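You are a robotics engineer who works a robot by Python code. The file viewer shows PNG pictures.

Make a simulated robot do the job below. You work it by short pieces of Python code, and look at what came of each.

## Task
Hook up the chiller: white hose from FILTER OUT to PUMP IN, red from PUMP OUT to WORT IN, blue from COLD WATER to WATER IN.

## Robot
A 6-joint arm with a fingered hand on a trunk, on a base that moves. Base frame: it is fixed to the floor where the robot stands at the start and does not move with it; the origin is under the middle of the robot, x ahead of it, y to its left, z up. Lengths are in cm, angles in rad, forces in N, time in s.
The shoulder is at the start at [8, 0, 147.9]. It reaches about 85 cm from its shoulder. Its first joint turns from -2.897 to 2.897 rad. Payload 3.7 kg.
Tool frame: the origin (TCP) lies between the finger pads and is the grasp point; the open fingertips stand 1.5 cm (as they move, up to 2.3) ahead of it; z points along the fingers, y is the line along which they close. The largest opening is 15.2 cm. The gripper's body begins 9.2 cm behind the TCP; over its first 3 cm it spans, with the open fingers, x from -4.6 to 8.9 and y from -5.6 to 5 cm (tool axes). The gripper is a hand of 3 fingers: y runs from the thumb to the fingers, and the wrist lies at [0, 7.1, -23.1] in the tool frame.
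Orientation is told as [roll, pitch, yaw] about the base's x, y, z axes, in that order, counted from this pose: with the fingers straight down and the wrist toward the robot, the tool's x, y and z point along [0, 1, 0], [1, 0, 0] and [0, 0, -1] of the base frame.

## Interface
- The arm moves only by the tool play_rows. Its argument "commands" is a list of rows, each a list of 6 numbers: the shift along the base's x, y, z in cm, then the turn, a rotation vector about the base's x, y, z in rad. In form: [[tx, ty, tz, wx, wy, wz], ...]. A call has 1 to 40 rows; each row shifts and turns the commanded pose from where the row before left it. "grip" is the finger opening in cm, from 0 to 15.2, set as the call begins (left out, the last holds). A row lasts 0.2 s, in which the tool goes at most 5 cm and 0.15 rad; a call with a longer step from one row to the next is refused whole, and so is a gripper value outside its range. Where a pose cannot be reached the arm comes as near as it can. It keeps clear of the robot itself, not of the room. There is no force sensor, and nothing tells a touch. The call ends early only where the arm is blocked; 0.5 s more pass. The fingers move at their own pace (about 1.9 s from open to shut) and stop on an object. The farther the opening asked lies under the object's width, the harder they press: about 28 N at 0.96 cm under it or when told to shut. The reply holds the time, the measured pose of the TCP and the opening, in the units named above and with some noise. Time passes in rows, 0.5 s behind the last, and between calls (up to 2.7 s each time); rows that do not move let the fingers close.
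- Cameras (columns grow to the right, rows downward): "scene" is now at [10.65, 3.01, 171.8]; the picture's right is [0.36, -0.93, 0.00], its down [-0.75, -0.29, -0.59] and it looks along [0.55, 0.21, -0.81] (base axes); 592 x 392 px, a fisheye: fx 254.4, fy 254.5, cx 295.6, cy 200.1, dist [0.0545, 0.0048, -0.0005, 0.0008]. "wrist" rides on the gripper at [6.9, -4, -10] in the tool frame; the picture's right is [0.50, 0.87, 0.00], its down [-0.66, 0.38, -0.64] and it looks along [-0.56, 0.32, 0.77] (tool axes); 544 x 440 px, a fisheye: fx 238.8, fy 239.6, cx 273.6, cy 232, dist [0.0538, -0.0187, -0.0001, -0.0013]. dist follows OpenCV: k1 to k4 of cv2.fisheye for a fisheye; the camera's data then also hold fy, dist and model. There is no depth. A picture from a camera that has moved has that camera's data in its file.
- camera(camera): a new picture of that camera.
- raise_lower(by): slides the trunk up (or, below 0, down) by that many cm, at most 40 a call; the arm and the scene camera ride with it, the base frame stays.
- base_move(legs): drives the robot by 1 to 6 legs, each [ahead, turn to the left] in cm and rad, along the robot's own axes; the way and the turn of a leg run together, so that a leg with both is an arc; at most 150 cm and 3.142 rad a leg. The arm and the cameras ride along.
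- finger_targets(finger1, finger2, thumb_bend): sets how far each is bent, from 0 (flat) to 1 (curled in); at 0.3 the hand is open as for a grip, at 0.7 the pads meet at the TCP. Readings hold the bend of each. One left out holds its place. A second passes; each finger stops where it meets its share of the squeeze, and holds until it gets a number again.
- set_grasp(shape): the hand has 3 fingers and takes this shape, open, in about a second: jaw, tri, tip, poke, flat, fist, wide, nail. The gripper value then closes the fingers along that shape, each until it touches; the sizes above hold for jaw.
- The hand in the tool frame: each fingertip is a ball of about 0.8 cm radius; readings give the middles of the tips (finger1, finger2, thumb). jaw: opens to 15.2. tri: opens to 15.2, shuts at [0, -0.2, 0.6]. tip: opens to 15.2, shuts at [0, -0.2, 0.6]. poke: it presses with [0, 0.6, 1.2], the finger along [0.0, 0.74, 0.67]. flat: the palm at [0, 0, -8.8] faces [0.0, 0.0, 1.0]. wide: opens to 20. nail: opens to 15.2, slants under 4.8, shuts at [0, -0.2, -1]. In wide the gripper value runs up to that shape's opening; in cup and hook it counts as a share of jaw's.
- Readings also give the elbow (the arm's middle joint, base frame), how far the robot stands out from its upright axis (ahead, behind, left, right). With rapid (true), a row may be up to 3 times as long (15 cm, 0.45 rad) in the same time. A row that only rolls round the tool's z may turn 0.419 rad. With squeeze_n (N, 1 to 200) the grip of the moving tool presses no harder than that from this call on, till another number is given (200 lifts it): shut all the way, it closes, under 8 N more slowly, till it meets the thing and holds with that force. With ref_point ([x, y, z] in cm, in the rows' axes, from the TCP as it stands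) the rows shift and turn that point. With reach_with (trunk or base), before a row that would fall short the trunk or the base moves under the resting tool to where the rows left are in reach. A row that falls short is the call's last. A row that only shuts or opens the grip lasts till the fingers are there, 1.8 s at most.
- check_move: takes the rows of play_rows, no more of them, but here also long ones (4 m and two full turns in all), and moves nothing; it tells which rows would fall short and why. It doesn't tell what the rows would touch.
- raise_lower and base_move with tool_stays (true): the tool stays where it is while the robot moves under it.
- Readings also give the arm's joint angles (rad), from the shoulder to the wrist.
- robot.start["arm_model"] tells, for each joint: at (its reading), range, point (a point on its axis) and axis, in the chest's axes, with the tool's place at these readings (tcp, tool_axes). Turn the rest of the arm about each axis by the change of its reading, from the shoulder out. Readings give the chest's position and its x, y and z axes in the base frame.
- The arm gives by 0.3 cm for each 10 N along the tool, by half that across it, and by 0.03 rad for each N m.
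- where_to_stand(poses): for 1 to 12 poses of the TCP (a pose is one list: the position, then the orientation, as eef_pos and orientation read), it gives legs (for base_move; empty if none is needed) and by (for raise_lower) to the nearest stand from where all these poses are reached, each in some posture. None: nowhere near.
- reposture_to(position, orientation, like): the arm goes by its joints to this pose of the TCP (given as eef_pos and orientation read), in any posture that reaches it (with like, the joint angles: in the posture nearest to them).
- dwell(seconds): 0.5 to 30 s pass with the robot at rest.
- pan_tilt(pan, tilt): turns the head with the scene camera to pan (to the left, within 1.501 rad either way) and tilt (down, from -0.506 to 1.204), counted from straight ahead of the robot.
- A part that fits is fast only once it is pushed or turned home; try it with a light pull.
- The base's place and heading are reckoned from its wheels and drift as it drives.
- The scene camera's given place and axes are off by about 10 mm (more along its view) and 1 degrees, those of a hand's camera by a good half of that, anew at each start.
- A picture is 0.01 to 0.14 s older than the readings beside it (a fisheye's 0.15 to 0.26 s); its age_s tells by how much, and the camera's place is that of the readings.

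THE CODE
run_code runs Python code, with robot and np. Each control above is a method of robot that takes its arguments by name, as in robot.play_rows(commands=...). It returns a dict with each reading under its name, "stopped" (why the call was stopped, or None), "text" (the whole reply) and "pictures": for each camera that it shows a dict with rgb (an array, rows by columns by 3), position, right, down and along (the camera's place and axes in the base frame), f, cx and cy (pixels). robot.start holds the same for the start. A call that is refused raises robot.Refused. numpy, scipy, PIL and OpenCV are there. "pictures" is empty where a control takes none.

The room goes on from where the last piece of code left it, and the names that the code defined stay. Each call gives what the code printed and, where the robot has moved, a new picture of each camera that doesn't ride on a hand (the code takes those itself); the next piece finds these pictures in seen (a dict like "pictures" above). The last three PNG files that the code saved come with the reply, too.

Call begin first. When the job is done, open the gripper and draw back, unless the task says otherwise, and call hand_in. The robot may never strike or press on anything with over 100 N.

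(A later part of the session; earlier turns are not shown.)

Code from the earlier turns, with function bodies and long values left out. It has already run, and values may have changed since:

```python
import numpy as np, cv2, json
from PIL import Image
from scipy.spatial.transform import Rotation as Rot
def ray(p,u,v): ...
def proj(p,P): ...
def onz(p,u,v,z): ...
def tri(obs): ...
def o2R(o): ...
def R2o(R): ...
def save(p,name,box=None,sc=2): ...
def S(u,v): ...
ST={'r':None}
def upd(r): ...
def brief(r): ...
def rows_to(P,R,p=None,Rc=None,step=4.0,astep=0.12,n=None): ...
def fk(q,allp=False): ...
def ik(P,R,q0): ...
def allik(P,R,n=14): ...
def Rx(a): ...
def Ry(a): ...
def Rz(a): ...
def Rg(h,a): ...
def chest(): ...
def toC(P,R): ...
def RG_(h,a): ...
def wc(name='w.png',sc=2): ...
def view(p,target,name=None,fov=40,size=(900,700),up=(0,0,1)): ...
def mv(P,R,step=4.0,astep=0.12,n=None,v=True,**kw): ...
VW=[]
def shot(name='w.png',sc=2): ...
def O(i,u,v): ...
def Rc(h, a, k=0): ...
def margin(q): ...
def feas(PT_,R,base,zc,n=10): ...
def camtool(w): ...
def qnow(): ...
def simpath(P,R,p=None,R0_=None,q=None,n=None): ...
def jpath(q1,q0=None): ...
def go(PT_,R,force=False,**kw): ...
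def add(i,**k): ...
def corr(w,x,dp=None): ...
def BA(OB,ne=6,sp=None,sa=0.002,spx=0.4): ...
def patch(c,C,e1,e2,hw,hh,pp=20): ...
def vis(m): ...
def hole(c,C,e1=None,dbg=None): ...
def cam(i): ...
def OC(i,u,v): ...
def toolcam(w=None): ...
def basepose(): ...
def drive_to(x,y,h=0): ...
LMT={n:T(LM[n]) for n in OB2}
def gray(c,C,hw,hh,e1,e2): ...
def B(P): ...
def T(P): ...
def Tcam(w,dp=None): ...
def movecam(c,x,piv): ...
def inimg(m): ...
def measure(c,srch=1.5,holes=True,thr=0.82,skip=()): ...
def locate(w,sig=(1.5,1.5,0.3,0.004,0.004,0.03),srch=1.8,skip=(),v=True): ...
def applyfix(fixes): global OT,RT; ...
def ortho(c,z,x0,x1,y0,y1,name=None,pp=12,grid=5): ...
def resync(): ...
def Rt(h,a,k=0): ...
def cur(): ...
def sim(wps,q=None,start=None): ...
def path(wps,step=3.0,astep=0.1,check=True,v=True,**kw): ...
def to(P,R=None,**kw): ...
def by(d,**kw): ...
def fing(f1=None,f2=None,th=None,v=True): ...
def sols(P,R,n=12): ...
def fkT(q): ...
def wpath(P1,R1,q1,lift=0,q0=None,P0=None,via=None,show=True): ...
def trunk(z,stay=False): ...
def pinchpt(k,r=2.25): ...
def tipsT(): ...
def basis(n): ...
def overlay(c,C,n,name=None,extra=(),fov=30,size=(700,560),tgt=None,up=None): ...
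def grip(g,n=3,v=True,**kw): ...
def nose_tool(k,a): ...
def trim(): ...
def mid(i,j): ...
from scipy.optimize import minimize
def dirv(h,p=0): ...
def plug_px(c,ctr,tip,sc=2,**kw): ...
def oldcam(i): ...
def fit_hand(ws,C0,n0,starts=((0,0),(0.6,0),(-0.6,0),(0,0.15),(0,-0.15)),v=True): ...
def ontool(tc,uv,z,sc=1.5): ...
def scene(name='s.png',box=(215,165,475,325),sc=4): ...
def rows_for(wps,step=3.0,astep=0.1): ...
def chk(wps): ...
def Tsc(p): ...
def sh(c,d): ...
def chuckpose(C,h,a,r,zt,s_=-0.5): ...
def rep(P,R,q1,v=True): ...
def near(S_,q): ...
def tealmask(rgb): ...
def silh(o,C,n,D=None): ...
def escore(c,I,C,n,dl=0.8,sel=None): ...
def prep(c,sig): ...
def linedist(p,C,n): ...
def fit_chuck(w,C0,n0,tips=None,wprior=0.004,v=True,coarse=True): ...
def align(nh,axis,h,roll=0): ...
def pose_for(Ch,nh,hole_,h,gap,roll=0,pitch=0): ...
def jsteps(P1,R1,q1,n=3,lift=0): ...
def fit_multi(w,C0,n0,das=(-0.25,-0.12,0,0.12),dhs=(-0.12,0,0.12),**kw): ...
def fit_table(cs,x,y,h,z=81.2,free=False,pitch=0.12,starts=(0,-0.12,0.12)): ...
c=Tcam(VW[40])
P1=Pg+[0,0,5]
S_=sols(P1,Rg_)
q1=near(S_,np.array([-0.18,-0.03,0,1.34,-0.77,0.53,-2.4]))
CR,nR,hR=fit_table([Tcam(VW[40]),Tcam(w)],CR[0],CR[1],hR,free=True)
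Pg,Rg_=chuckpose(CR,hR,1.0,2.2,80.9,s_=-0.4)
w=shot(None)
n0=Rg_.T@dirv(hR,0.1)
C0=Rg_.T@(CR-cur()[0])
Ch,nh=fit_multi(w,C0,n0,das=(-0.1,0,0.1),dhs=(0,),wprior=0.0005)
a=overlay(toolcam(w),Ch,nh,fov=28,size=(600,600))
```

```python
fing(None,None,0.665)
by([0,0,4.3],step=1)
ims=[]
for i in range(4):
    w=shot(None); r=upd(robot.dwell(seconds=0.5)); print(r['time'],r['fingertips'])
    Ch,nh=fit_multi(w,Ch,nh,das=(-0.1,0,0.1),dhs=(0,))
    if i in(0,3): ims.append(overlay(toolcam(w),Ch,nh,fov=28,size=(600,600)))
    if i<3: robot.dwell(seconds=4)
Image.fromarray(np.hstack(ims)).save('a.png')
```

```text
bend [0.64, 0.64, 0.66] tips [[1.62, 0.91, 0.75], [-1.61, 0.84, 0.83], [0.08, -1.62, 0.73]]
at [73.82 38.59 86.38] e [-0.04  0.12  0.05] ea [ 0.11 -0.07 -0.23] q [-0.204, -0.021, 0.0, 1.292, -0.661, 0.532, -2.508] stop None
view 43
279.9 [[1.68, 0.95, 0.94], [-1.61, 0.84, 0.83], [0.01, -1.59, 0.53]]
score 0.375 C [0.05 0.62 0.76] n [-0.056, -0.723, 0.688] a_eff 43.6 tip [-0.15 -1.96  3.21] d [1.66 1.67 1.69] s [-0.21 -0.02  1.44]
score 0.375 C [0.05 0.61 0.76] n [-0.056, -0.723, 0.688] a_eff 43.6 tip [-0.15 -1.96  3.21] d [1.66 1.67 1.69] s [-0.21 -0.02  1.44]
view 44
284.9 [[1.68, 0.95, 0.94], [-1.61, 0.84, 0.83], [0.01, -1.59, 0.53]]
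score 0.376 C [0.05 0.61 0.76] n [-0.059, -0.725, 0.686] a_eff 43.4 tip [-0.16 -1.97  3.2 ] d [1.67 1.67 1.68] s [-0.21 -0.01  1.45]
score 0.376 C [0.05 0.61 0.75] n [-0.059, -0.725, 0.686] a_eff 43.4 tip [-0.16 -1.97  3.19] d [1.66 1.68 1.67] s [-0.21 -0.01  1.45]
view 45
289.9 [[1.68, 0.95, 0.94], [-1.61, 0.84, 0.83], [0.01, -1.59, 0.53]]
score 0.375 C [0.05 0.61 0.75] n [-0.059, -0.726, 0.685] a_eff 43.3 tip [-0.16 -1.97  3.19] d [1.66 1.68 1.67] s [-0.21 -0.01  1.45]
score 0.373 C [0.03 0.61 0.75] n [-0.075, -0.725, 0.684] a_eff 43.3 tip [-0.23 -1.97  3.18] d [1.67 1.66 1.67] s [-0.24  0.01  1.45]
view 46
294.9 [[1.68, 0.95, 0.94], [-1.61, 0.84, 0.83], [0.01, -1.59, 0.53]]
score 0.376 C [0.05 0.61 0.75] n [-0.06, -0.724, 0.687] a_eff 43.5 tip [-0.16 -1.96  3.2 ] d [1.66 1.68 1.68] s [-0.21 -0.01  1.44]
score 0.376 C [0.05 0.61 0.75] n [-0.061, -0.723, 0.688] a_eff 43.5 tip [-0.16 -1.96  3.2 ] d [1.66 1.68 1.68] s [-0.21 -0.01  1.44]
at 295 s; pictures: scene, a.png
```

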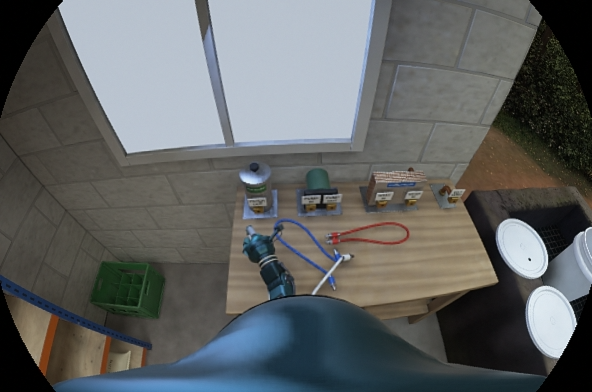

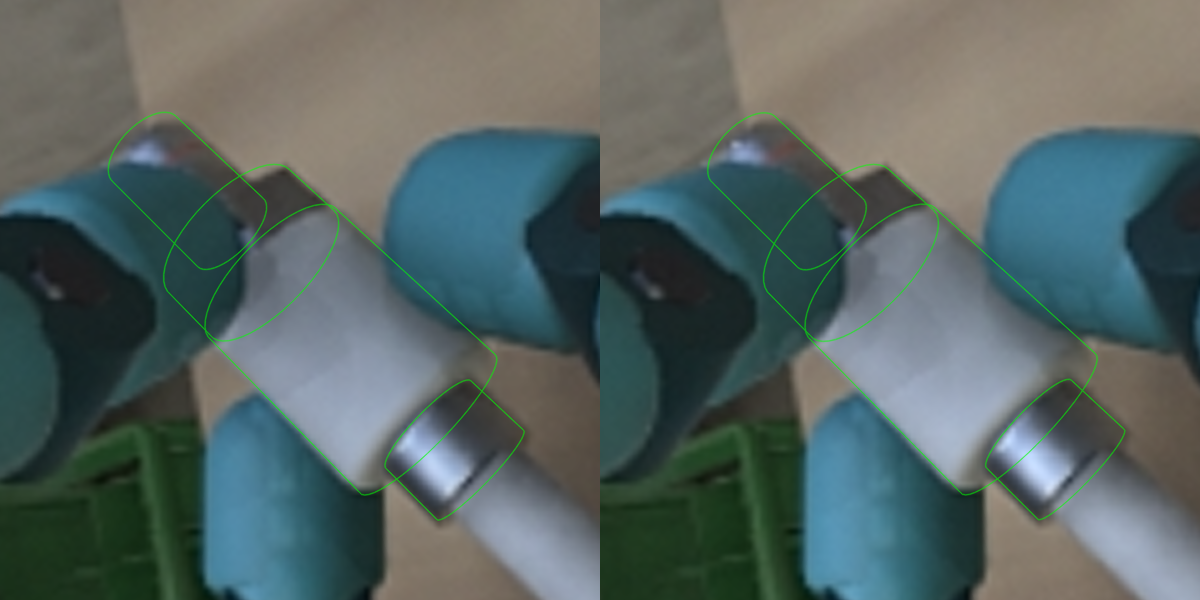

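```python
fing(None,None,0.68); r=upd(robot.dwell(seconds=3)); print(r['fingertips'])
w=shot(None); Ch,nh=fit_multi(w,Ch,nh,das=(-0.1,0,0.1,0.2),dhs=(0,)); a=overlay(toolcam(w),Ch,nh,fov=28,size=(600,600))
by([0,0,1.5])
P1,R1=pose_for(Ch,nh,LMT['hF']+[0,0,1.0],0.01,6.5); q1=near(sols(P1,R1),np.array([-.49,.03,0,1.26,-2.27,-.57,-.83]))
for p_,R_,q_ in jsteps(P1,R1,q1,3,lift=1.5): rep(p_,R_,q_,v=False)
w=shot(None); print(ST['r']['fingertips']); Ch,nh=fit_multi(w,Ch,nh,das=(-0.1,0,0.1),dhs=(-0.08,0,0.08)); c,f1=locate(w)
Image.fromarray(np.hstack([a,overlay(toolcam(w),Ch,nh,fov=28,size=(600,600))])).save('a.png')
```

```text
bend [0.66, 0.69, 0.68] tips [[1.2, 0.7, 0.62], [-0.97, 0.53, 0.59], [0.02, -1.22, 0.56]]
[[1.2, 0.7, 0.62], [-0.88, 0.5, 0.56], [-0.05, -1.29, 0.53]]
view 47
score 0.311 C [0.21 0.08 0.48] n [-0.3, -0.425, 0.854] a_eff 63.6 tip [-0.86 -1.43  3.52] d [1.09 1.15 1.2 ] s [-0.44  0.22  0.7 ]
score 0.243 C [0.18 0.87 0.77] n [-0.167, -0.877, 0.451] a_eff 27.2 tip [-0.42 -2.25  2.38] d [1.04 1.07 1.21] s [-0.09  0.41  1.82]
at [73.78 38.56 87.8 ] e [-0.08  0.09 -0.03] ea [ 0.11 -0.14 -0.16] q [-0.204, -0.04, 0.0, 1.379, -0.737, 0.482, -2.421] stop None
q [-0.36 -0.05  0.    1.58 -1.19 -0.06 -1.92] range [73.73 37.96 87.18] [74.28 39.02 88.78]
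q [-0.58  0.02  0.    1.47 -1.64 -0.61 -1.43] range [74.23 37.41 87.21] [74.69 37.96 88.78]
q [-0.71  0.21  0.    0.91 -2.1  -1.16 -0.93] range [74.69 36.15 85.9 ] [75.13 37.46 88.43]
at [74.29 38.06 88.81] e [0.02 0.1  0.03] ea [0.07 0.2  0.11] q [-0.361, -0.045, 0.0, 1.585, -1.134, -0.066, -1.977] stop None chest z 137.93
at [74.67 37.55 88.34] e [-0.02  0.09 -0.09] ea [ 0.14  0.01 -0.27] q [-0.578, 0.024, 0.0, 1.466, -1.637, -0.616, -1.428] stop None chest z 137.93
at [75.13 36.94 86.69] e [ 0.02 -0.   -0.09] ea [0.1  0.16 0.3 ] q [-0.712, 0.204, 0.0, 0.915, -2.096, -1.15, -0.927] stop None chest z 137.93
view 48
[[1.2, 0.7, 0.62], [-0.88, 0.5, 0.56], [-0.05, -1.29, 0.53]]
score 0.322 C [ 0.58 -0.16 -0.37] n [-0.393, -0.129, 0.911] a_eff 81.9 tip [-0.82 -0.62  2.87] d [1.35 1.29 1.  ] s [0.55 1.34 1.21]
score 0.320 C [ 0.42 -0.16 -0.33] n [-0.308, -0.244, 0.92] a_eff 75.2 tip [-0.68 -1.02  2.94] d [1.44 1.34 0.88] s [0.43 1.06 1.21]
locate n 5 rms 0.18 shift [ 0.07  0.3  -0.12] deg [-0.08 -0.03 -0.4 ]
at 305 s; pictures: scene, a.png
```

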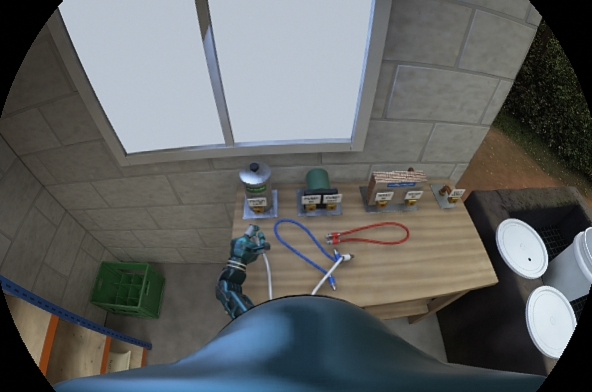

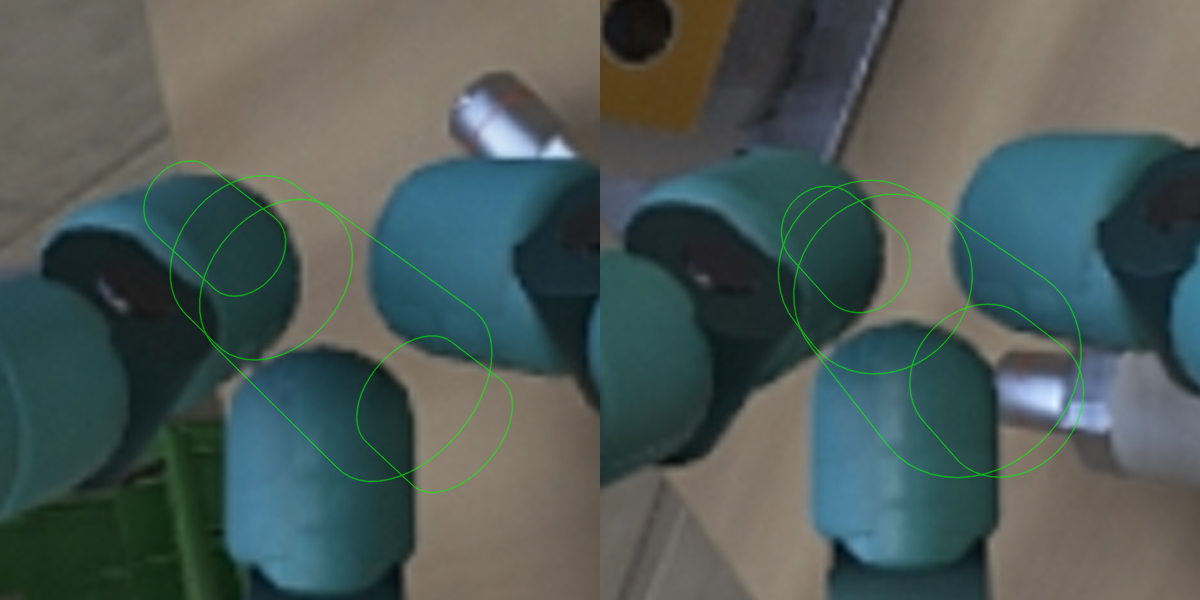

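```python
applyfix([f1])
grip(4.0,5)
to([72,37,88],Rt(0.05,0.9,0))
w=shot('w.png',1.5); c,f1=locate(w)
```

```text
frame 0.2467907453209607 [ 0.66 -1.05  0.03]
bend [0.6, 0.6, 0.6] tips [[2.32, 1.41, 0.6], [-2.4, 1.34, 0.69], [-0.03, -2.73, 0.52]] 3.77
at [72.03 36.96 88.03] e [ 0.03 -0.04  0.03] ea [-0.19  0.16  0.34] q [-0.518, -0.101, 0.0, 1.546, -1.916, -0.428, -1.208] stop None
view 49
locate n 5 rms 0.14 shift [-0.07 -0.12 -0.02] deg [-0.13 -0.07  0.19]
at 309 s; pictures: scene, w.png
```

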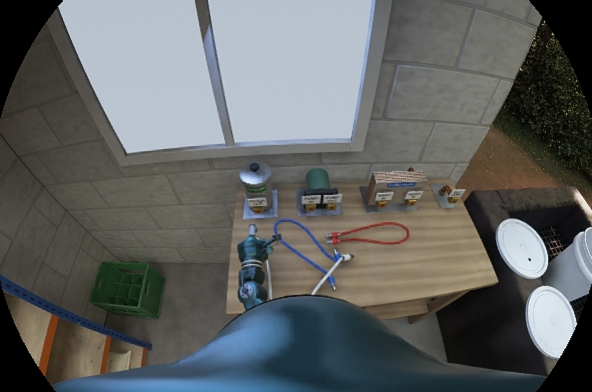

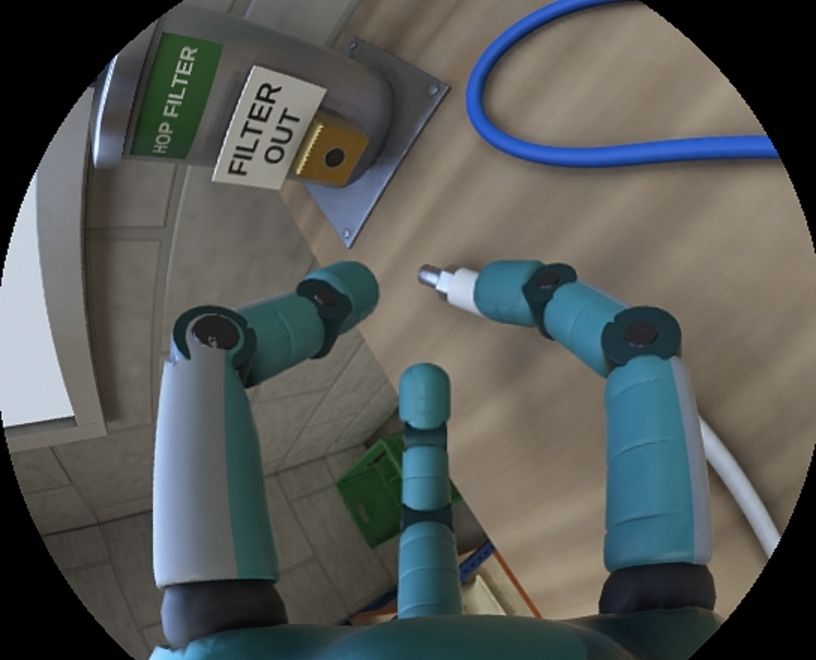

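```python
c=Tcam(VW[49]); CR,nR,hR=plug_px(c,(470,291),(420,272),1.5)
Pg,Rg_=chuckpose(CR,hR,1.0,2.75,81.0); P1=Pg+[0,0,4]; S_=sols(P1,Rg_)
q1=near(S_,np.array([-0.18,-0.03,0,1.34,-0.77,0.53,-2.4]))
for p_,R_,q_ in jsteps(P1,Rg_,q1,3,lift=1.5): rep(p_,R_,q_,v=False)
w=shot(None); CR,nR,hR=fit_table([Tcam(VW[49]),Tcam(w)],CR[0],CR[1],hR,free=True)
overlay(Tcam(w),CR,nR,'a.png',size=(500,400));
```

```text
plug [74.99 37.66 81.2 ] h 26.3 pitch 6.9 score 0.403
q [-0.37 -0.1   0.    1.63 -1.53 -0.1  -1.61] range [72.   36.86 87.66] [72.87 37.16 88.79]
q [-0.24 -0.07  0.    1.55 -1.14  0.22 -2.02] range [72.87 37.16 87.84] [73.74 37.41 88.79]
q [-0.16 -0.01  0.    1.29 -0.74  0.55 -2.43] range [73.74 37.31 86.48] [74.6  37.92 88.29]
at [72.89 37.2  88.83] e [0.02 0.04 0.03] ea [-0.03 -0.01  0.1 ] q [-0.375, -0.098, 0.0, 1.63, -1.543, -0.101, -1.599] stop None chest z 137.93
at [73.73 37.28 88.34] e [-0.01 -0.03  0.05] ea [-0.13  0.13 -0.02] q [-0.236, -0.072, 0.0, 1.548, -1.148, 0.223, -2.007] stop None chest z 137.93
at [74.73 37.3  86.39] e [ 0.12 -0.18 -0.1 ] ea [-0.09 -0.11  0.01] q [-0.155, -0.01, 0.0, 1.297, -0.75, 0.55, -2.423] stop None chest z 137.93
view 50
plug [74.83 37.51 81.34] h 26.5 pitch 9.0 score 0.391
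at 313 s; pictures: scene, a.png
```

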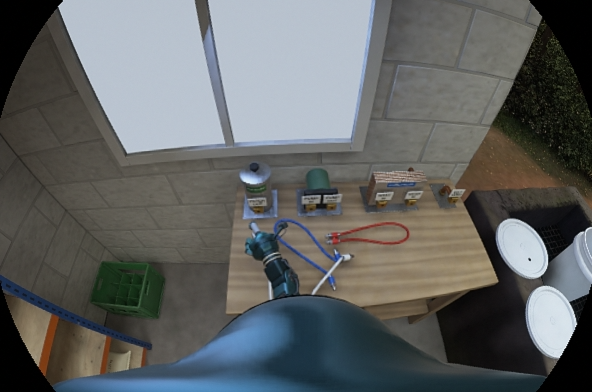

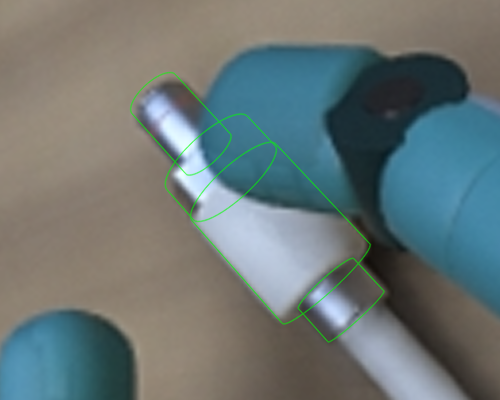

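```python
Pg,Rg_=chuckpose(CR,hR,1.0,2.2,80.95,s_=-0.75)
to(Pg+[0,0,0.6],Rg_,step=1.0); grip(2.9,3,squeeze_n=30); to(Pg,Rg_)
fing(0.65,0.65); to(Pg+[0,0,-0.2],Rg_); fing(0.675,0.675); print(tipsT())
n0=Rg_.T@dirv(hR,0.1); C0=Rg_.T@(CR-cur()[0]); print('expected',C0,n0); Ch,nh=C0,n0; ims=[]
for i in range(3):
    w=shot(None); r=upd(robot.dwell(seconds=0.5)); print(r['time'],r['fingertips'],tipsT()[:2,2])
    Ch,nh=fit_multi(w,Ch,nh,das=(-0.1,0,0.1),dhs=(0,),wprior=0.002)
    if i in(0,2): ims.append(overlay(toolcam(w),Ch,nh,fov=28,size=(600,600)))
    if i<2: robot.dwell(seconds=5)
Image.fromarray(np.hstack(ims)).save('a.png')
```

```text
at [74.13 37.19 82.81] e [-0.1  -0.02  0.01] ea [-0.08  0.02 -0.1 ] q [-0.147, 0.037, 0.0, 1.086, -0.614, 0.681, -2.592] stop None
bend [0.62, 0.62, 0.62] tips [[2.06, 1.32, 0.58], [-1.97, 1.19, 0.65], [0.04, -2.37, 0.59]] 2.87
at [74.16 37.13 82.3 ] e [-0.07 -0.08  0.1 ] ea [-0.22  0.08 -0.24] q [-0.148, 0.049, 0.0, 1.044, -0.595, 0.705, -2.618] stop None
bend [0.64, 0.65, 0.62] tips [[1.68, 0.97, 0.61], [-1.54, 0.91, 0.61], [0.04, -2.37, 0.59]]
at [74.16 37.14 82.11] e [-0.07 -0.07  0.11] ea [-0.16  0.11 -0.15] q [-0.148, 0.056, 0.0, 1.025, -0.586, 0.716, -2.628] stop None
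bend [0.64, 0.63, 0.62] tips [[1.38, 0.83, 0.96], [-1.87, 1.05, 0.77], [0.04, -2.37, 0.59]]
[[75.16 36.09 80.94]
 [73.47 38.88 80.85]
 [75.83 37.92 83.84]]
expected [0.   0.19 0.92] [ 0.   -0.62  0.78]
view 51
319.9 [[1.38, 0.83, 0.96], [-1.77, 0.98, 0.68], [0.04, -2.37, 0.59]] [80.84 80.86]
score 0.379 C [-0.21  0.21  1.13] n [-0.135, -0.637, 0.759] a_eff 50.0 tip [-0.69 -2.05  3.84] d [1.55 1.68 2.37] s [-0.74 -0.62  1.2 ]
score 0.378 C [-0.21  0.22  1.15] n [-0.145, -0.626, 0.766] a_eff 50.7 tip [-0.73 -2.01  3.88] d [1.54 1.69 2.4 ] s [-0.76 -0.61  1.16]
view 52
325.9 [[1.38, 0.83, 0.96], [-1.77, 0.98, 0.68], [0.04, -2.37, 0.59]] [80.84 80.86]
score 0.380 C [-0.21  0.21  1.13] n [-0.134, -0.637, 0.759] a_eff 50.0 tip [-0.68 -2.05  3.83] d [1.55 1.69 2.36] s [-0.73 -0.62  1.2 ]
score 0.377 C [-0.18  0.21  1.12] n [-0.15, -0.633, 0.759] a_eff 50.2 tip [-0.71 -2.04  3.83] d [1.51 1.72 2.36] s [-0.75 -0.58  1.2 ]
view 53
332.0 [[1.38, 0.83, 0.96], [-1.77, 0.98, 0.68], [0.04, -2.37, 0.59]] [80.84 80.86]
score 0.380 C [-0.22  0.22  1.14] n [-0.133, -0.639, 0.758] a_eff 49.9 tip [-0.69 -2.06  3.84] d [1.55 1.68 2.37] s [-0.74 -0.63  1.2 ]
score 0.378 C [-0.21  0.21  1.13] n [-0.144, -0.622, 0.769] a_eff 51.0 tip [-0.72 -2.    3.87] d [1.54 1.7  2.38] s [-0.74 -0.6   1.16]
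at 332 s; pictures: scene, a.png
```

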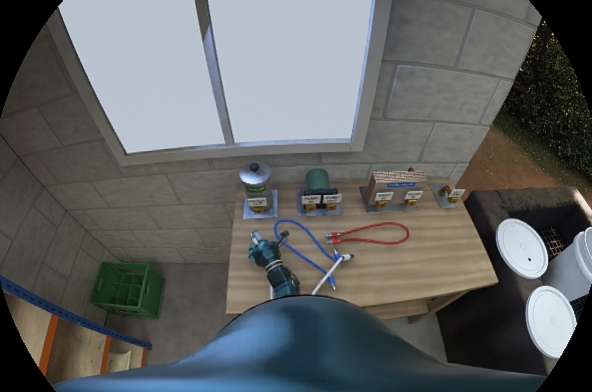

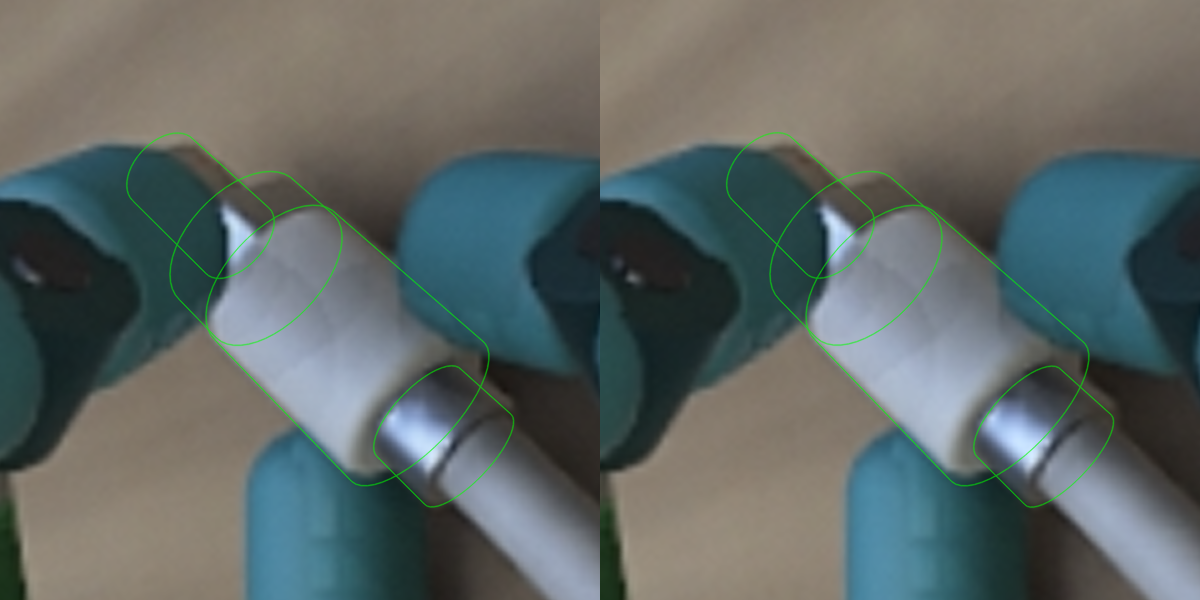

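```python
def held():
    t=np.array(ST['r']['fingertips']); return np.linalg.norm(t[0]-t[1])>2.85
def inhand(name=None,das=(-0.08,0,0.08),dhs=(-0.06,0.06),**kw):
    global Ch,nh
    w=shot(None); r=upd(robot.dwell(seconds=0.5)); print('tips',r['fingertips'])
    if not held(): save(w,'w.png',sc=1.5); raise Exception('plug lost')
    Ch,nh=fit_multi(w,Ch,nh,das=das,dhs=dhs,**kw); im=overlay(toolcam(w),Ch,nh,name,fov=28,size=(500,500)); return w,im
fing(None,None,0.66); fing(None,None,0.672)
w,a=inhand(wprior=0.002)
by([0,0,1.2],step=0.5); w,b=inhand(wprior=0.002)
by([0,0,3.5],step=1); w,c_=inhand(wprior=0.002)
Image.fromarray(np.hstack([a,b,c_])).save('a.png')
```

```text
bend [0.64, 0.63, 0.66] tips [[1.38, 0.83, 0.96], [-1.77, 0.98, 0.68], [-0.04, -1.59, 0.61]]
bend [0.64, 0.63, 0.67] tips [[1.38, 0.83, 0.96], [-1.77, 0.98, 0.68], [-0.05, -1.34, 0.59]]
view 54
tips [[1.38, 0.83, 0.96], [-1.77, 0.98, 0.68], [-0.05, -1.34, 0.59]]
score 0.389 C [-0.24  0.25  1.24] n [-0.149, -0.643, 0.751] a_eff 49.4 tip [-0.77 -2.04  3.91] d [1.53 1.66 1.65] s [-0.82 -0.66  0.51]
score 0.389 C [-0.23  0.25  1.24] n [-0.15, -0.642, 0.752] a_eff 49.5 tip [-0.77 -2.04  3.91] d [1.53 1.66 1.65] s [-0.82 -0.66  0.51]
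at [74.22 37.21 83.15] e [-0.01 -0.   -0.05] ea [-0.16  0.18 -0.16] q [-0.148, 0.031, 0.0, 1.105, -0.627, 0.667, -2.578] stop None
view 55
tips [[1.38, 0.83, 0.96], [-1.77, 0.98, 0.68], [-0.05, -1.34, 0.59]]
score 0.379 C [-0.28  0.28  1.28] n [-0.138, -0.664, 0.735] a_eff 47.9 tip [-0.77 -2.09  3.89] d [1.57 1.61 1.69] s [-0.83 -0.7   0.54]
score 0.379 C [-0.27  0.28  1.27] n [-0.139, -0.664, 0.735] a_eff 47.9 tip [-0.77 -2.09  3.89] d [1.57 1.61 1.68] s [-0.82 -0.69  0.54]
at [74.28 37.17 86.69] e [ 0.05 -0.04 -0.01] ea [-0.08  0.02 -0.16] q [-0.147, -0.023, 0.0, 1.318, -0.773, 0.546, -2.398] stop None
view 56
tips [[1.38, 0.83, 0.96], [-1.77, 0.98, 0.68], [-0.05, -1.34, 0.59]]
score 0.403 C [-0.29  0.27  1.29] n [-0.145, -0.699, 0.701] a_eff 45.1 tip [-0.81 -2.22  3.78] d [1.57 1.6  1.67] s [-0.86 -0.71  0.6 ]
score 0.402 C [-0.3   0.27  1.3 ] n [-0.149, -0.699, 0.699] a_eff 45.0 tip [-0.83 -2.22  3.79] d [1.57 1.6  1.68] s [-0.88 -0.71  0.59]
at 339 s; pictures: scene, a.png
```

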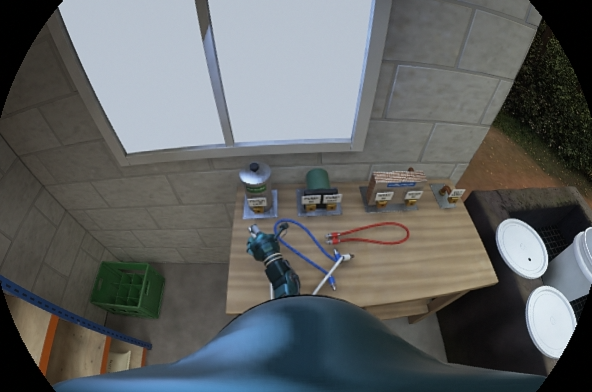

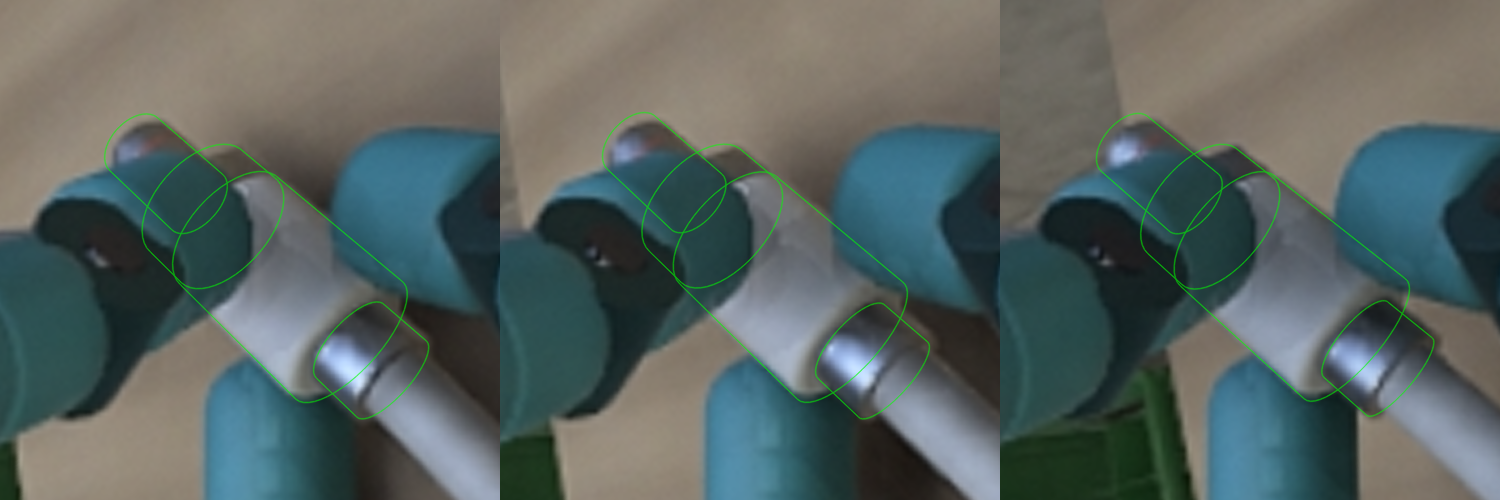

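```python
by([0,0,1.0])
P1,R1=pose_for(Ch,nh,LMT['hF']+[0,0,0.5],0.01,5.0); S_=sols(P1,R1); q1=near(S_,np.array([-.49,.03,0,1.26,-2.0,-.57,-1.1]))
for p_,R_,q_ in jsteps(P1,R1,q1,3,lift=1.0): rep(p_,R_,q_,v=False); assert held()
w,a=inhand(wprior=0.002,dhs=(-0.08,0,0.08))
SIGL=(0.5,0.5,0.3,0.003,0.003,0.004)
c,f1=locate(w,sig=SIGL)
P1,R1=pose_for(Ch,nh,LMT['hF'],0.01,2.0); to(P1,R1,step=1)
w,b=inhand(wprior=0.002,dhs=(-0.08,0,0.08)); c,f2=locate(w,sig=SIGL)
Image.fromarray(np.hstack([a,b])).save('a.png'); save(w,'w.png',sc=1.5)
```

```text
at [74.1  37.13 87.7 ] e [-0.13 -0.08 -0.  ] ea [-0.08  0.02 -0.16] q [-0.143, -0.037, 0.0, 1.374, -0.831, 0.52, -2.332] stop None
q [-0.26 -0.04  0.    1.53 -1.07  0.14 -2.07] range [74.26 36.96 87.48] [74.88 37.31 88.37]
q [-0.4  -0.01  0.    1.55 -1.31 -0.23 -1.8 ] range [74.88 36.71 87.78] [75.52 36.98 88.37]
q [-0.54  0.08  0.    1.4  -1.55 -0.61 -1.54] range [75.52 36.44 86.95] [76.17 36.71 88.17]
at [74.78 36.86 88.38] e [-0.1  -0.1   0.01] ea [-0.13 -0.01  0.08] q [-0.253, -0.047, 0.0, 1.534, -1.084, 0.148, -2.056] stop None chest z 137.93
at [75.53 36.71 88.18] e [0.01 0.   0.01] ea [-0.22 -0.14 -0.04] q [-0.401, -0.005, 0.0, 1.546, -1.318, -0.239, -1.799] stop None chest z 137.93
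at [76.08 36.44 87.18] e [-0.09 -0.02  0.08] ea [-0.15 -0.22 -0.09] q [-0.546, 0.08, 0.0, 1.401, -1.553, -0.62, -1.536] stop None chest z 137.93
view 57
tips [[1.54, 0.75, 1.06], [-1.77, 0.98, 0.68], [0.0, -1.5, 0.58]]
score 0.399 C [-0.27  0.23  1.2 ] n [-0.221, -0.789, 0.573] a_eff 36.0 tip [-1.06 -2.58  3.24] d [1.67 1.66 1.6 ] s [-0.89 -0.56  0.95]
score 0.398 C [-0.28  0.23  1.22] n [-0.225, -0.795, 0.562] a_eff 35.3 tip [-1.09 -2.6   3.22] d [1.67 1.66 1.6 ] s [-0.91 -0.56  0.95]
locate n 5 rms 0.15 shift [ 0.03 -0.09  0.05] deg [-0.08 -0.06  0.02]
at [79.26 36.55 86.5 ] e [-0.1   0.02 -0.11] ea [-0.19 -0.01 -0.05] q [-0.504, 0.234, 0.0, 1.3, -1.225, -0.681, -1.824] stop None
view 58
tips [[1.36, 0.8, 1.13], [-1.64, 0.94, 0.63], [0.01, -1.58, 0.75]]
score 0.398 C [-0.4   0.39  1.54] n [-0.265, -0.846, 0.463] a_eff 28.7 tip [-1.34 -2.62  3.19] d [1.56 1.53 1.8 ] s [-1.   -0.56  1.19]
score 0.398 C [-0.39  0.39  1.49] n [-0.276, -0.845, 0.458] a_eff 28.4 tip [-1.37 -2.62  3.12] d [1.53 1.54 1.76] s [-1.   -0.52  1.21]
locate n 4 rms 0.15 shift [-0.   -0.18 -0.04] deg [-0.12 -0.13  0.15]
at 349 s; pictures: scene, a.png, w.png
```

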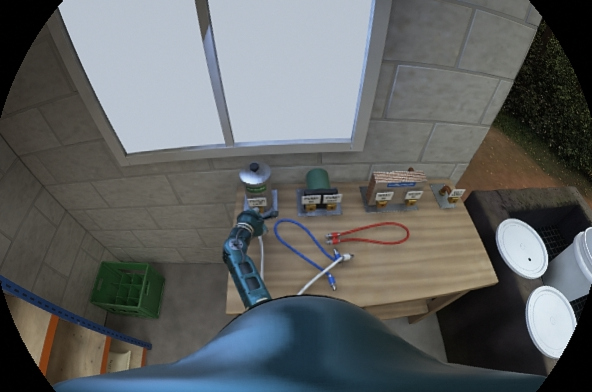

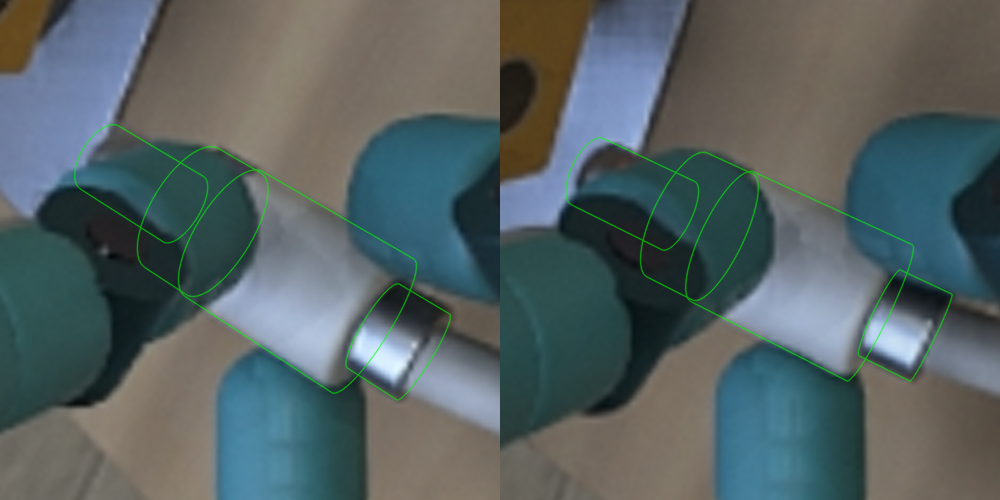

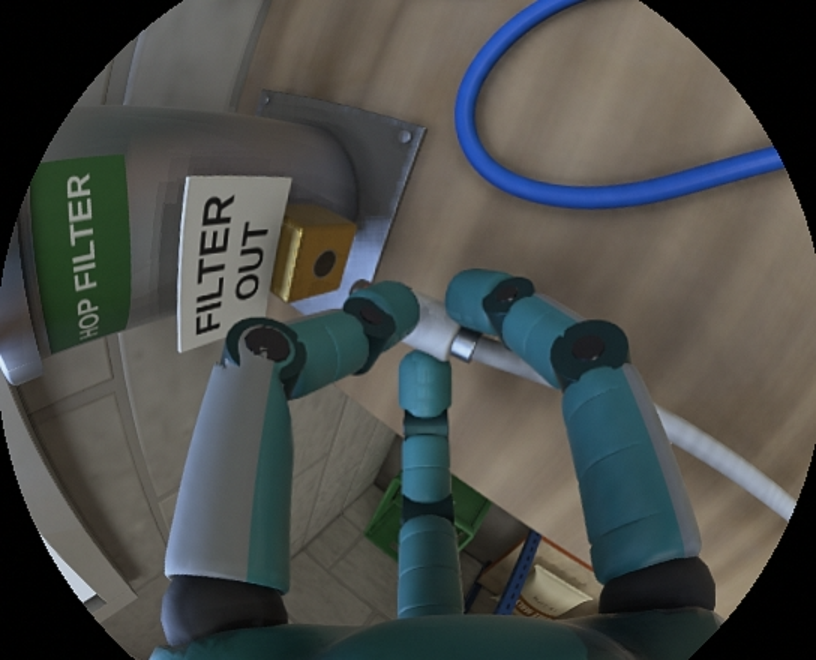

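```python
applyfix([f2]); 
def tipw(): p,R=cur(); return p+R@(Ch+nh*3.56),R@nh
def ring(C,r=0.63,h=0):
    th=np.linspace(0,2*np.pi,40)[:,None]; return C+r*(np.cos(th)*np.array([-np.sin(h),np.cos(h),0])+np.sin(th)*np.array([0,0,1.]))
def look_in(hn,skip=(),name=None,das=(-0.06,0,0.06),dhs=(-0.06,0.06),fov=34,wprior=0.002):
    global Ch,nh
    w=shot(None); r=upd(robot.dwell(seconds=0.5)); print('tips',r['fingertips'])
    if not held(): save(w,'w.png',sc=1.5); raise Exception('plug lost')
    Ch,nh=fit_multi(w,Ch,nh,das=das,dhs=dhs,wprior=wprior)
    c,f=locate(w,sig=SIGL,skip=skip,srch=0.8); tc=toolcam(w)
    Rm=np.c_[c['right'],c['down'],c['along']]@np.c_[tc['right'],tc['down'],tc['along']].T; pm=c['position']-Rm@tc['position']
    Cw=pm+Rm@Ch; nw=Rm@nh; rel=Cw+nw*3.56-LMT[hn]
    print('tip-hole',rel,'yaw %.1f pitch %.1f'%(np.degrees(np.arctan2(nw[1],nw[0])),np.degrees(np.arcsin(nw[2]))),'tool-cmd',pm-cur()[0])
    im=overlay(c,Cw,nw,name,extra=[ring(LMT[hn])],fov=fov,size=(640,560),tgt=Cw+nw*2.2,up=(0,0,1))
    return rel,nw,im
rel,nw,a=look_in('hF')
by(np.array([-0.6,0,0])-rel,step=0.5)
rel,nw,b=look_in('hF',skip=('hF',))
Image.fromarray(np.hstack([a,b])).save('a.png')
```

```text
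frame 0.24420118656892043 [ 0.49 -0.7   0.07]
view 59
tips [[1.36, 0.8, 1.13], [-1.57, 1.06, 0.56], [0.05, -1.53, 0.6]]
score 0.390 C [-0.46  0.26  1.62] n [-0.321, -0.905, 0.278] a_eff 17.1 tip [-1.6  -2.96  2.61] d [1.55 1.6  1.77] s [-1.21 -0.66  1.18]
score 0.386 C [-0.46  0.26  1.62] n [-0.323, -0.905, 0.277] a_eff 17.0 tip [-1.61 -2.96  2.6 ] d [1.54 1.6  1.76] s [-1.21 -0.65  1.18]
locate n 4 rms 0.10 shift [ 0.03 -0.01  0.02] deg [-0.17 -0.11  0.23]
tip-hole [-1.99  0.53  0.77] yaw 7.9 pitch 18.0 tool-cmd [-0.03  0.16  0.07]
at [80.66 35.77 85.88] e [-0.08 -0.04  0.08] ea [-0.19 -0.01 -0.05] q [-0.476, 0.276, 0.0, 1.211, -1.272, -0.639, -1.766] stop None
view 60
tips [[1.36, 0.8, 1.13], [-1.57, 1.06, 0.56], [0.05, -1.53, 0.6]]
score 0.392 C [-0.37  0.16  1.51] n [-0.207, -0.968, 0.139] a_eff 8.2 tip [-1.11 -3.29  2.01] d [1.58 1.6  1.36] s [-1.03 -0.75  1.42]
score 0.388 C [-0.42  0.2   1.59] n [-0.214, -0.965, 0.153] a_eff 9.0 tip [-1.18 -3.24  2.13] d [1.63 1.61 1.47] s [-1.03 -0.75  1.41]
locate n 2 rms 0.07 shift [ 0.05 -0.05  0.01] deg [ 0.04  0.02 -0.  ]
tip-hole [-0.7  -0.51  0.69] yaw 1.5 pitch 27.1 tool-cmd [0.06 0.12 0.08]
at 353 s; pictures: scene, a.png
```

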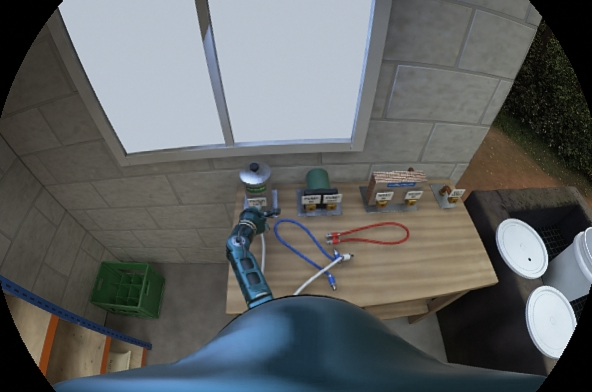

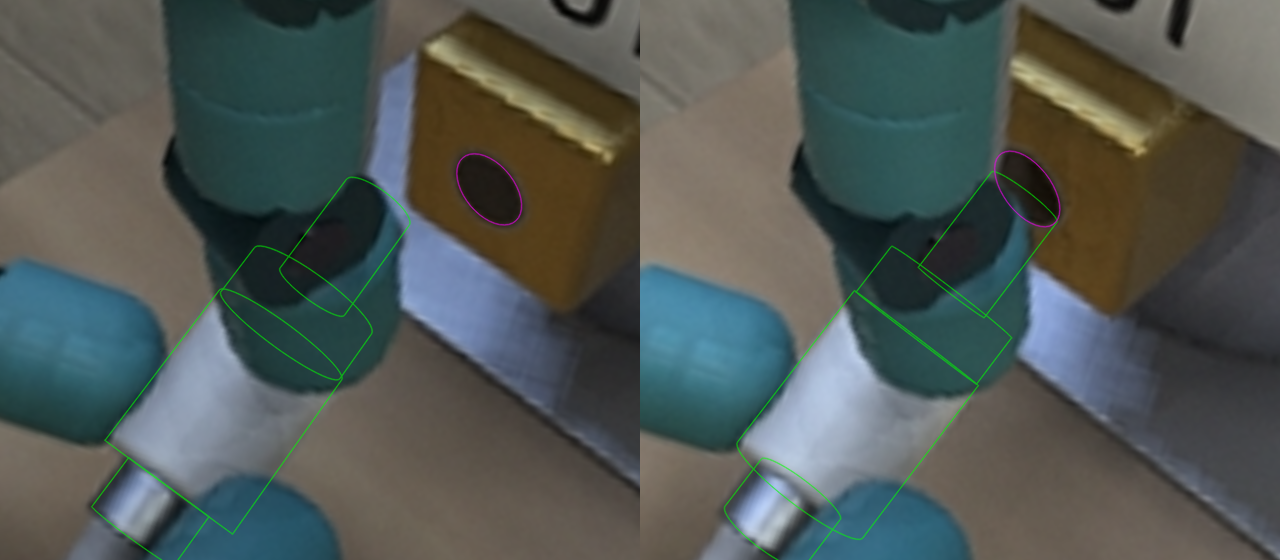

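```python
by([-5,0.5,0],step=1.5); p,R=cur()
print(tipsT()); 
to([75,37.3,82.6],R,step=1.0); print(tipsT(),ST['r']['fingertips'])
grip(3.2,3); grip(4.4,3); by([-1,0,6],step=1.5)
w=shot('w.png',1.5); scene('s.png',box=(215,160,475,320),sc=3);
```

```text
at [75.76 36.24 85.73] e [ 0.02 -0.07 -0.07] ea [-0.19 -0.01 -0.05] q [-0.55, 0.136, 0.0, 1.408, -1.23, -0.726, -1.815] stop None
[[75.49 34.91 84.35]
 [75.71 37.93 84.68]
 [77.3  35.86 86.14]]
at [74.92 37.2  82.77] e [-0.08 -0.1   0.17] ea [-0.12 -0.14  0.13] q [-0.586, 0.154, 0.0, 1.262, -1.381, -0.728, -1.613] stop None
[[74.66 35.87 81.39]
 [74.88 38.89 81.72]
 [76.47 36.83 83.19]] [[1.36, 0.8, 1.13], [-1.64, 0.93, 0.61], [0.05, -1.53, 0.6]]
bend [0.61, 0.61, 0.61] tips [[2.17, 1.19, 0.61], [-2.18, 1.33, 0.58], [0.0, -2.48, 0.64]] 3.25
bend [0.58, 0.58, 0.58] tips [[2.51, 1.54, 0.73], [-2.61, 1.57, 0.63], [-0.04, -3.13, 0.63]] 4.4
at [73.93 37.31 88.58] e [-0.07  0.01 -0.02] ea [-0.09  0.03 -0.1 ] q [-0.602, 0.096, 0.0, 1.567, -1.138, -0.822, -1.944] stop None
view 61
at 360 s; pictures: scene, w.png, s.png
```

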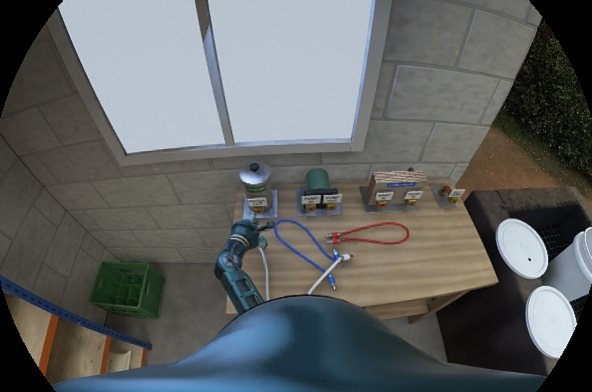

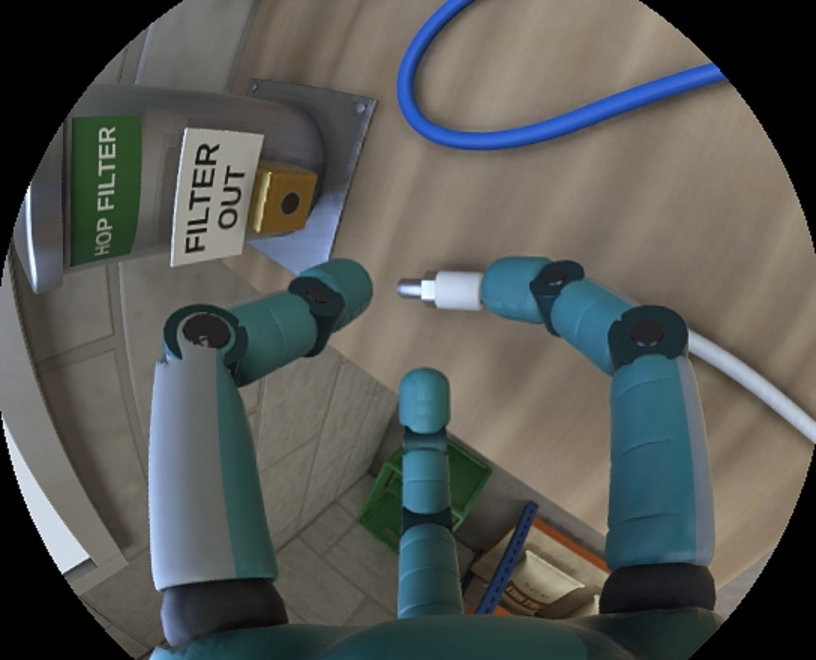

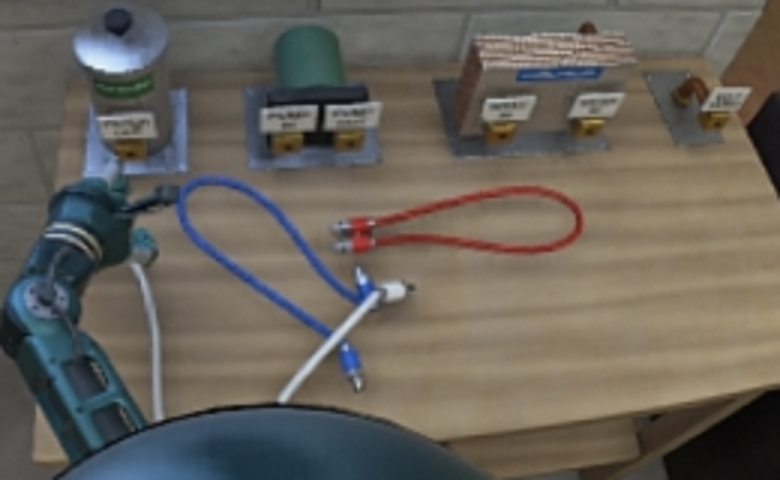

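```python
c=Tcam(VW[61]); CR,nR,hR=plug_px(c,(461,290),(399,289),1.5)
def sidepose(C,h,a=0.6,roll=0.145,s_=-0.15,lat=0.0,zf=81.0,rf=1.35):
    n=dirv(h); R=Rot.from_rotvec(n*roll).as_matrix()@Rt(h,a,1.5); l=np.cross([0,0,1],n)
    # plug axis point at s_ lies at tool (0,-0.88,0.5); lat shifts the hand toward the fingers' side
    P=np.array([C[0],C[1],0])+n*s_+l*lat-(R@np.array([0,-0.88,0.5]))*[1,1,0]
    P[2]=zf-(R@np.array([0.866*rf,0.5*rf,0.55]))[2]
    return P,R
Pg,Rg_=sidepose(CR,hR,lat=0.55)
print([ (Pg+Rg_@np.array(t)) for t in ([1.17,.68,.55],[-1.17,.68,.55],[0,-3.6,.58])])
P1=Pg+[0,0,4.5]; S_=sols(P1,Rg_); print(S_,qnow())
wps=[(P1,Rg_)]; print(sim(wps+[(Pg,Rg_)])); r=chk(wps+[(Pg,Rg_)])
if 'fall short' not in r['text']:
    path(wps); grip(5.6,3); fing(0.675,0.675)
    w=shot('w.png',1.5); CR,nR,hR=fit_table([Tcam(VW[61]),Tcam(w)],CR[0],CR[1],hR,free=True); overlay(Tcam(w),CR,nR,'a.png',size=(500,400))
```

```text
plug [75.7  37.95 81.2 ] h 25.5 pitch 6.9 score 0.410
[array([73.77, 39.46, 81.  ]), array([75.6 , 40.12, 82.31]), array([76.52, 35.98, 81.01])]
[array([-0.42,  0.21,  0.  ,  1.54, -0.57, -1.22, -1.34])] [-0.6   0.1   0.    1.57 -1.14 -0.82 -1.94]
(array([-0.42,  0.21,  0.  ,  1.36, -0.61, -1.08, -1.24]), {'maxstep': 0.09, 'err': 0.0, 'margin': 0.79})
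every row is in reach
fingertips at the last pose, as now bent (base frame): [[61.1, 55.4, 80.3], [64.7, 57.8, 83.3], [65.8, 53.0, 81.2]]
at [74.73 39.01 86.52] e [0.01 0.02 0.01] ea [0.26 0.12 0.09] q [-0.414, 0.206, 0.0, 1.541, -0.562, -1.218, -1.346] stop None
bend [0.55, 0.55, 0.55] tips [[3.08, 1.78, 0.73], [-3.1, 1.76, 0.56], [0.01, -3.56, 0.57]] 5.54
bend [0.67, 0.67, 0.55] tips [[1.34, 0.71, 0.75], [-1.36, 0.75, 0.52], [0.01, -3.56, 0.57]]
view 62
plug [75.69 37.93 81.19] h 25.5 pitch 9.4 score 0.380
at 366 s; pictures: scene, w.png, a.png
```

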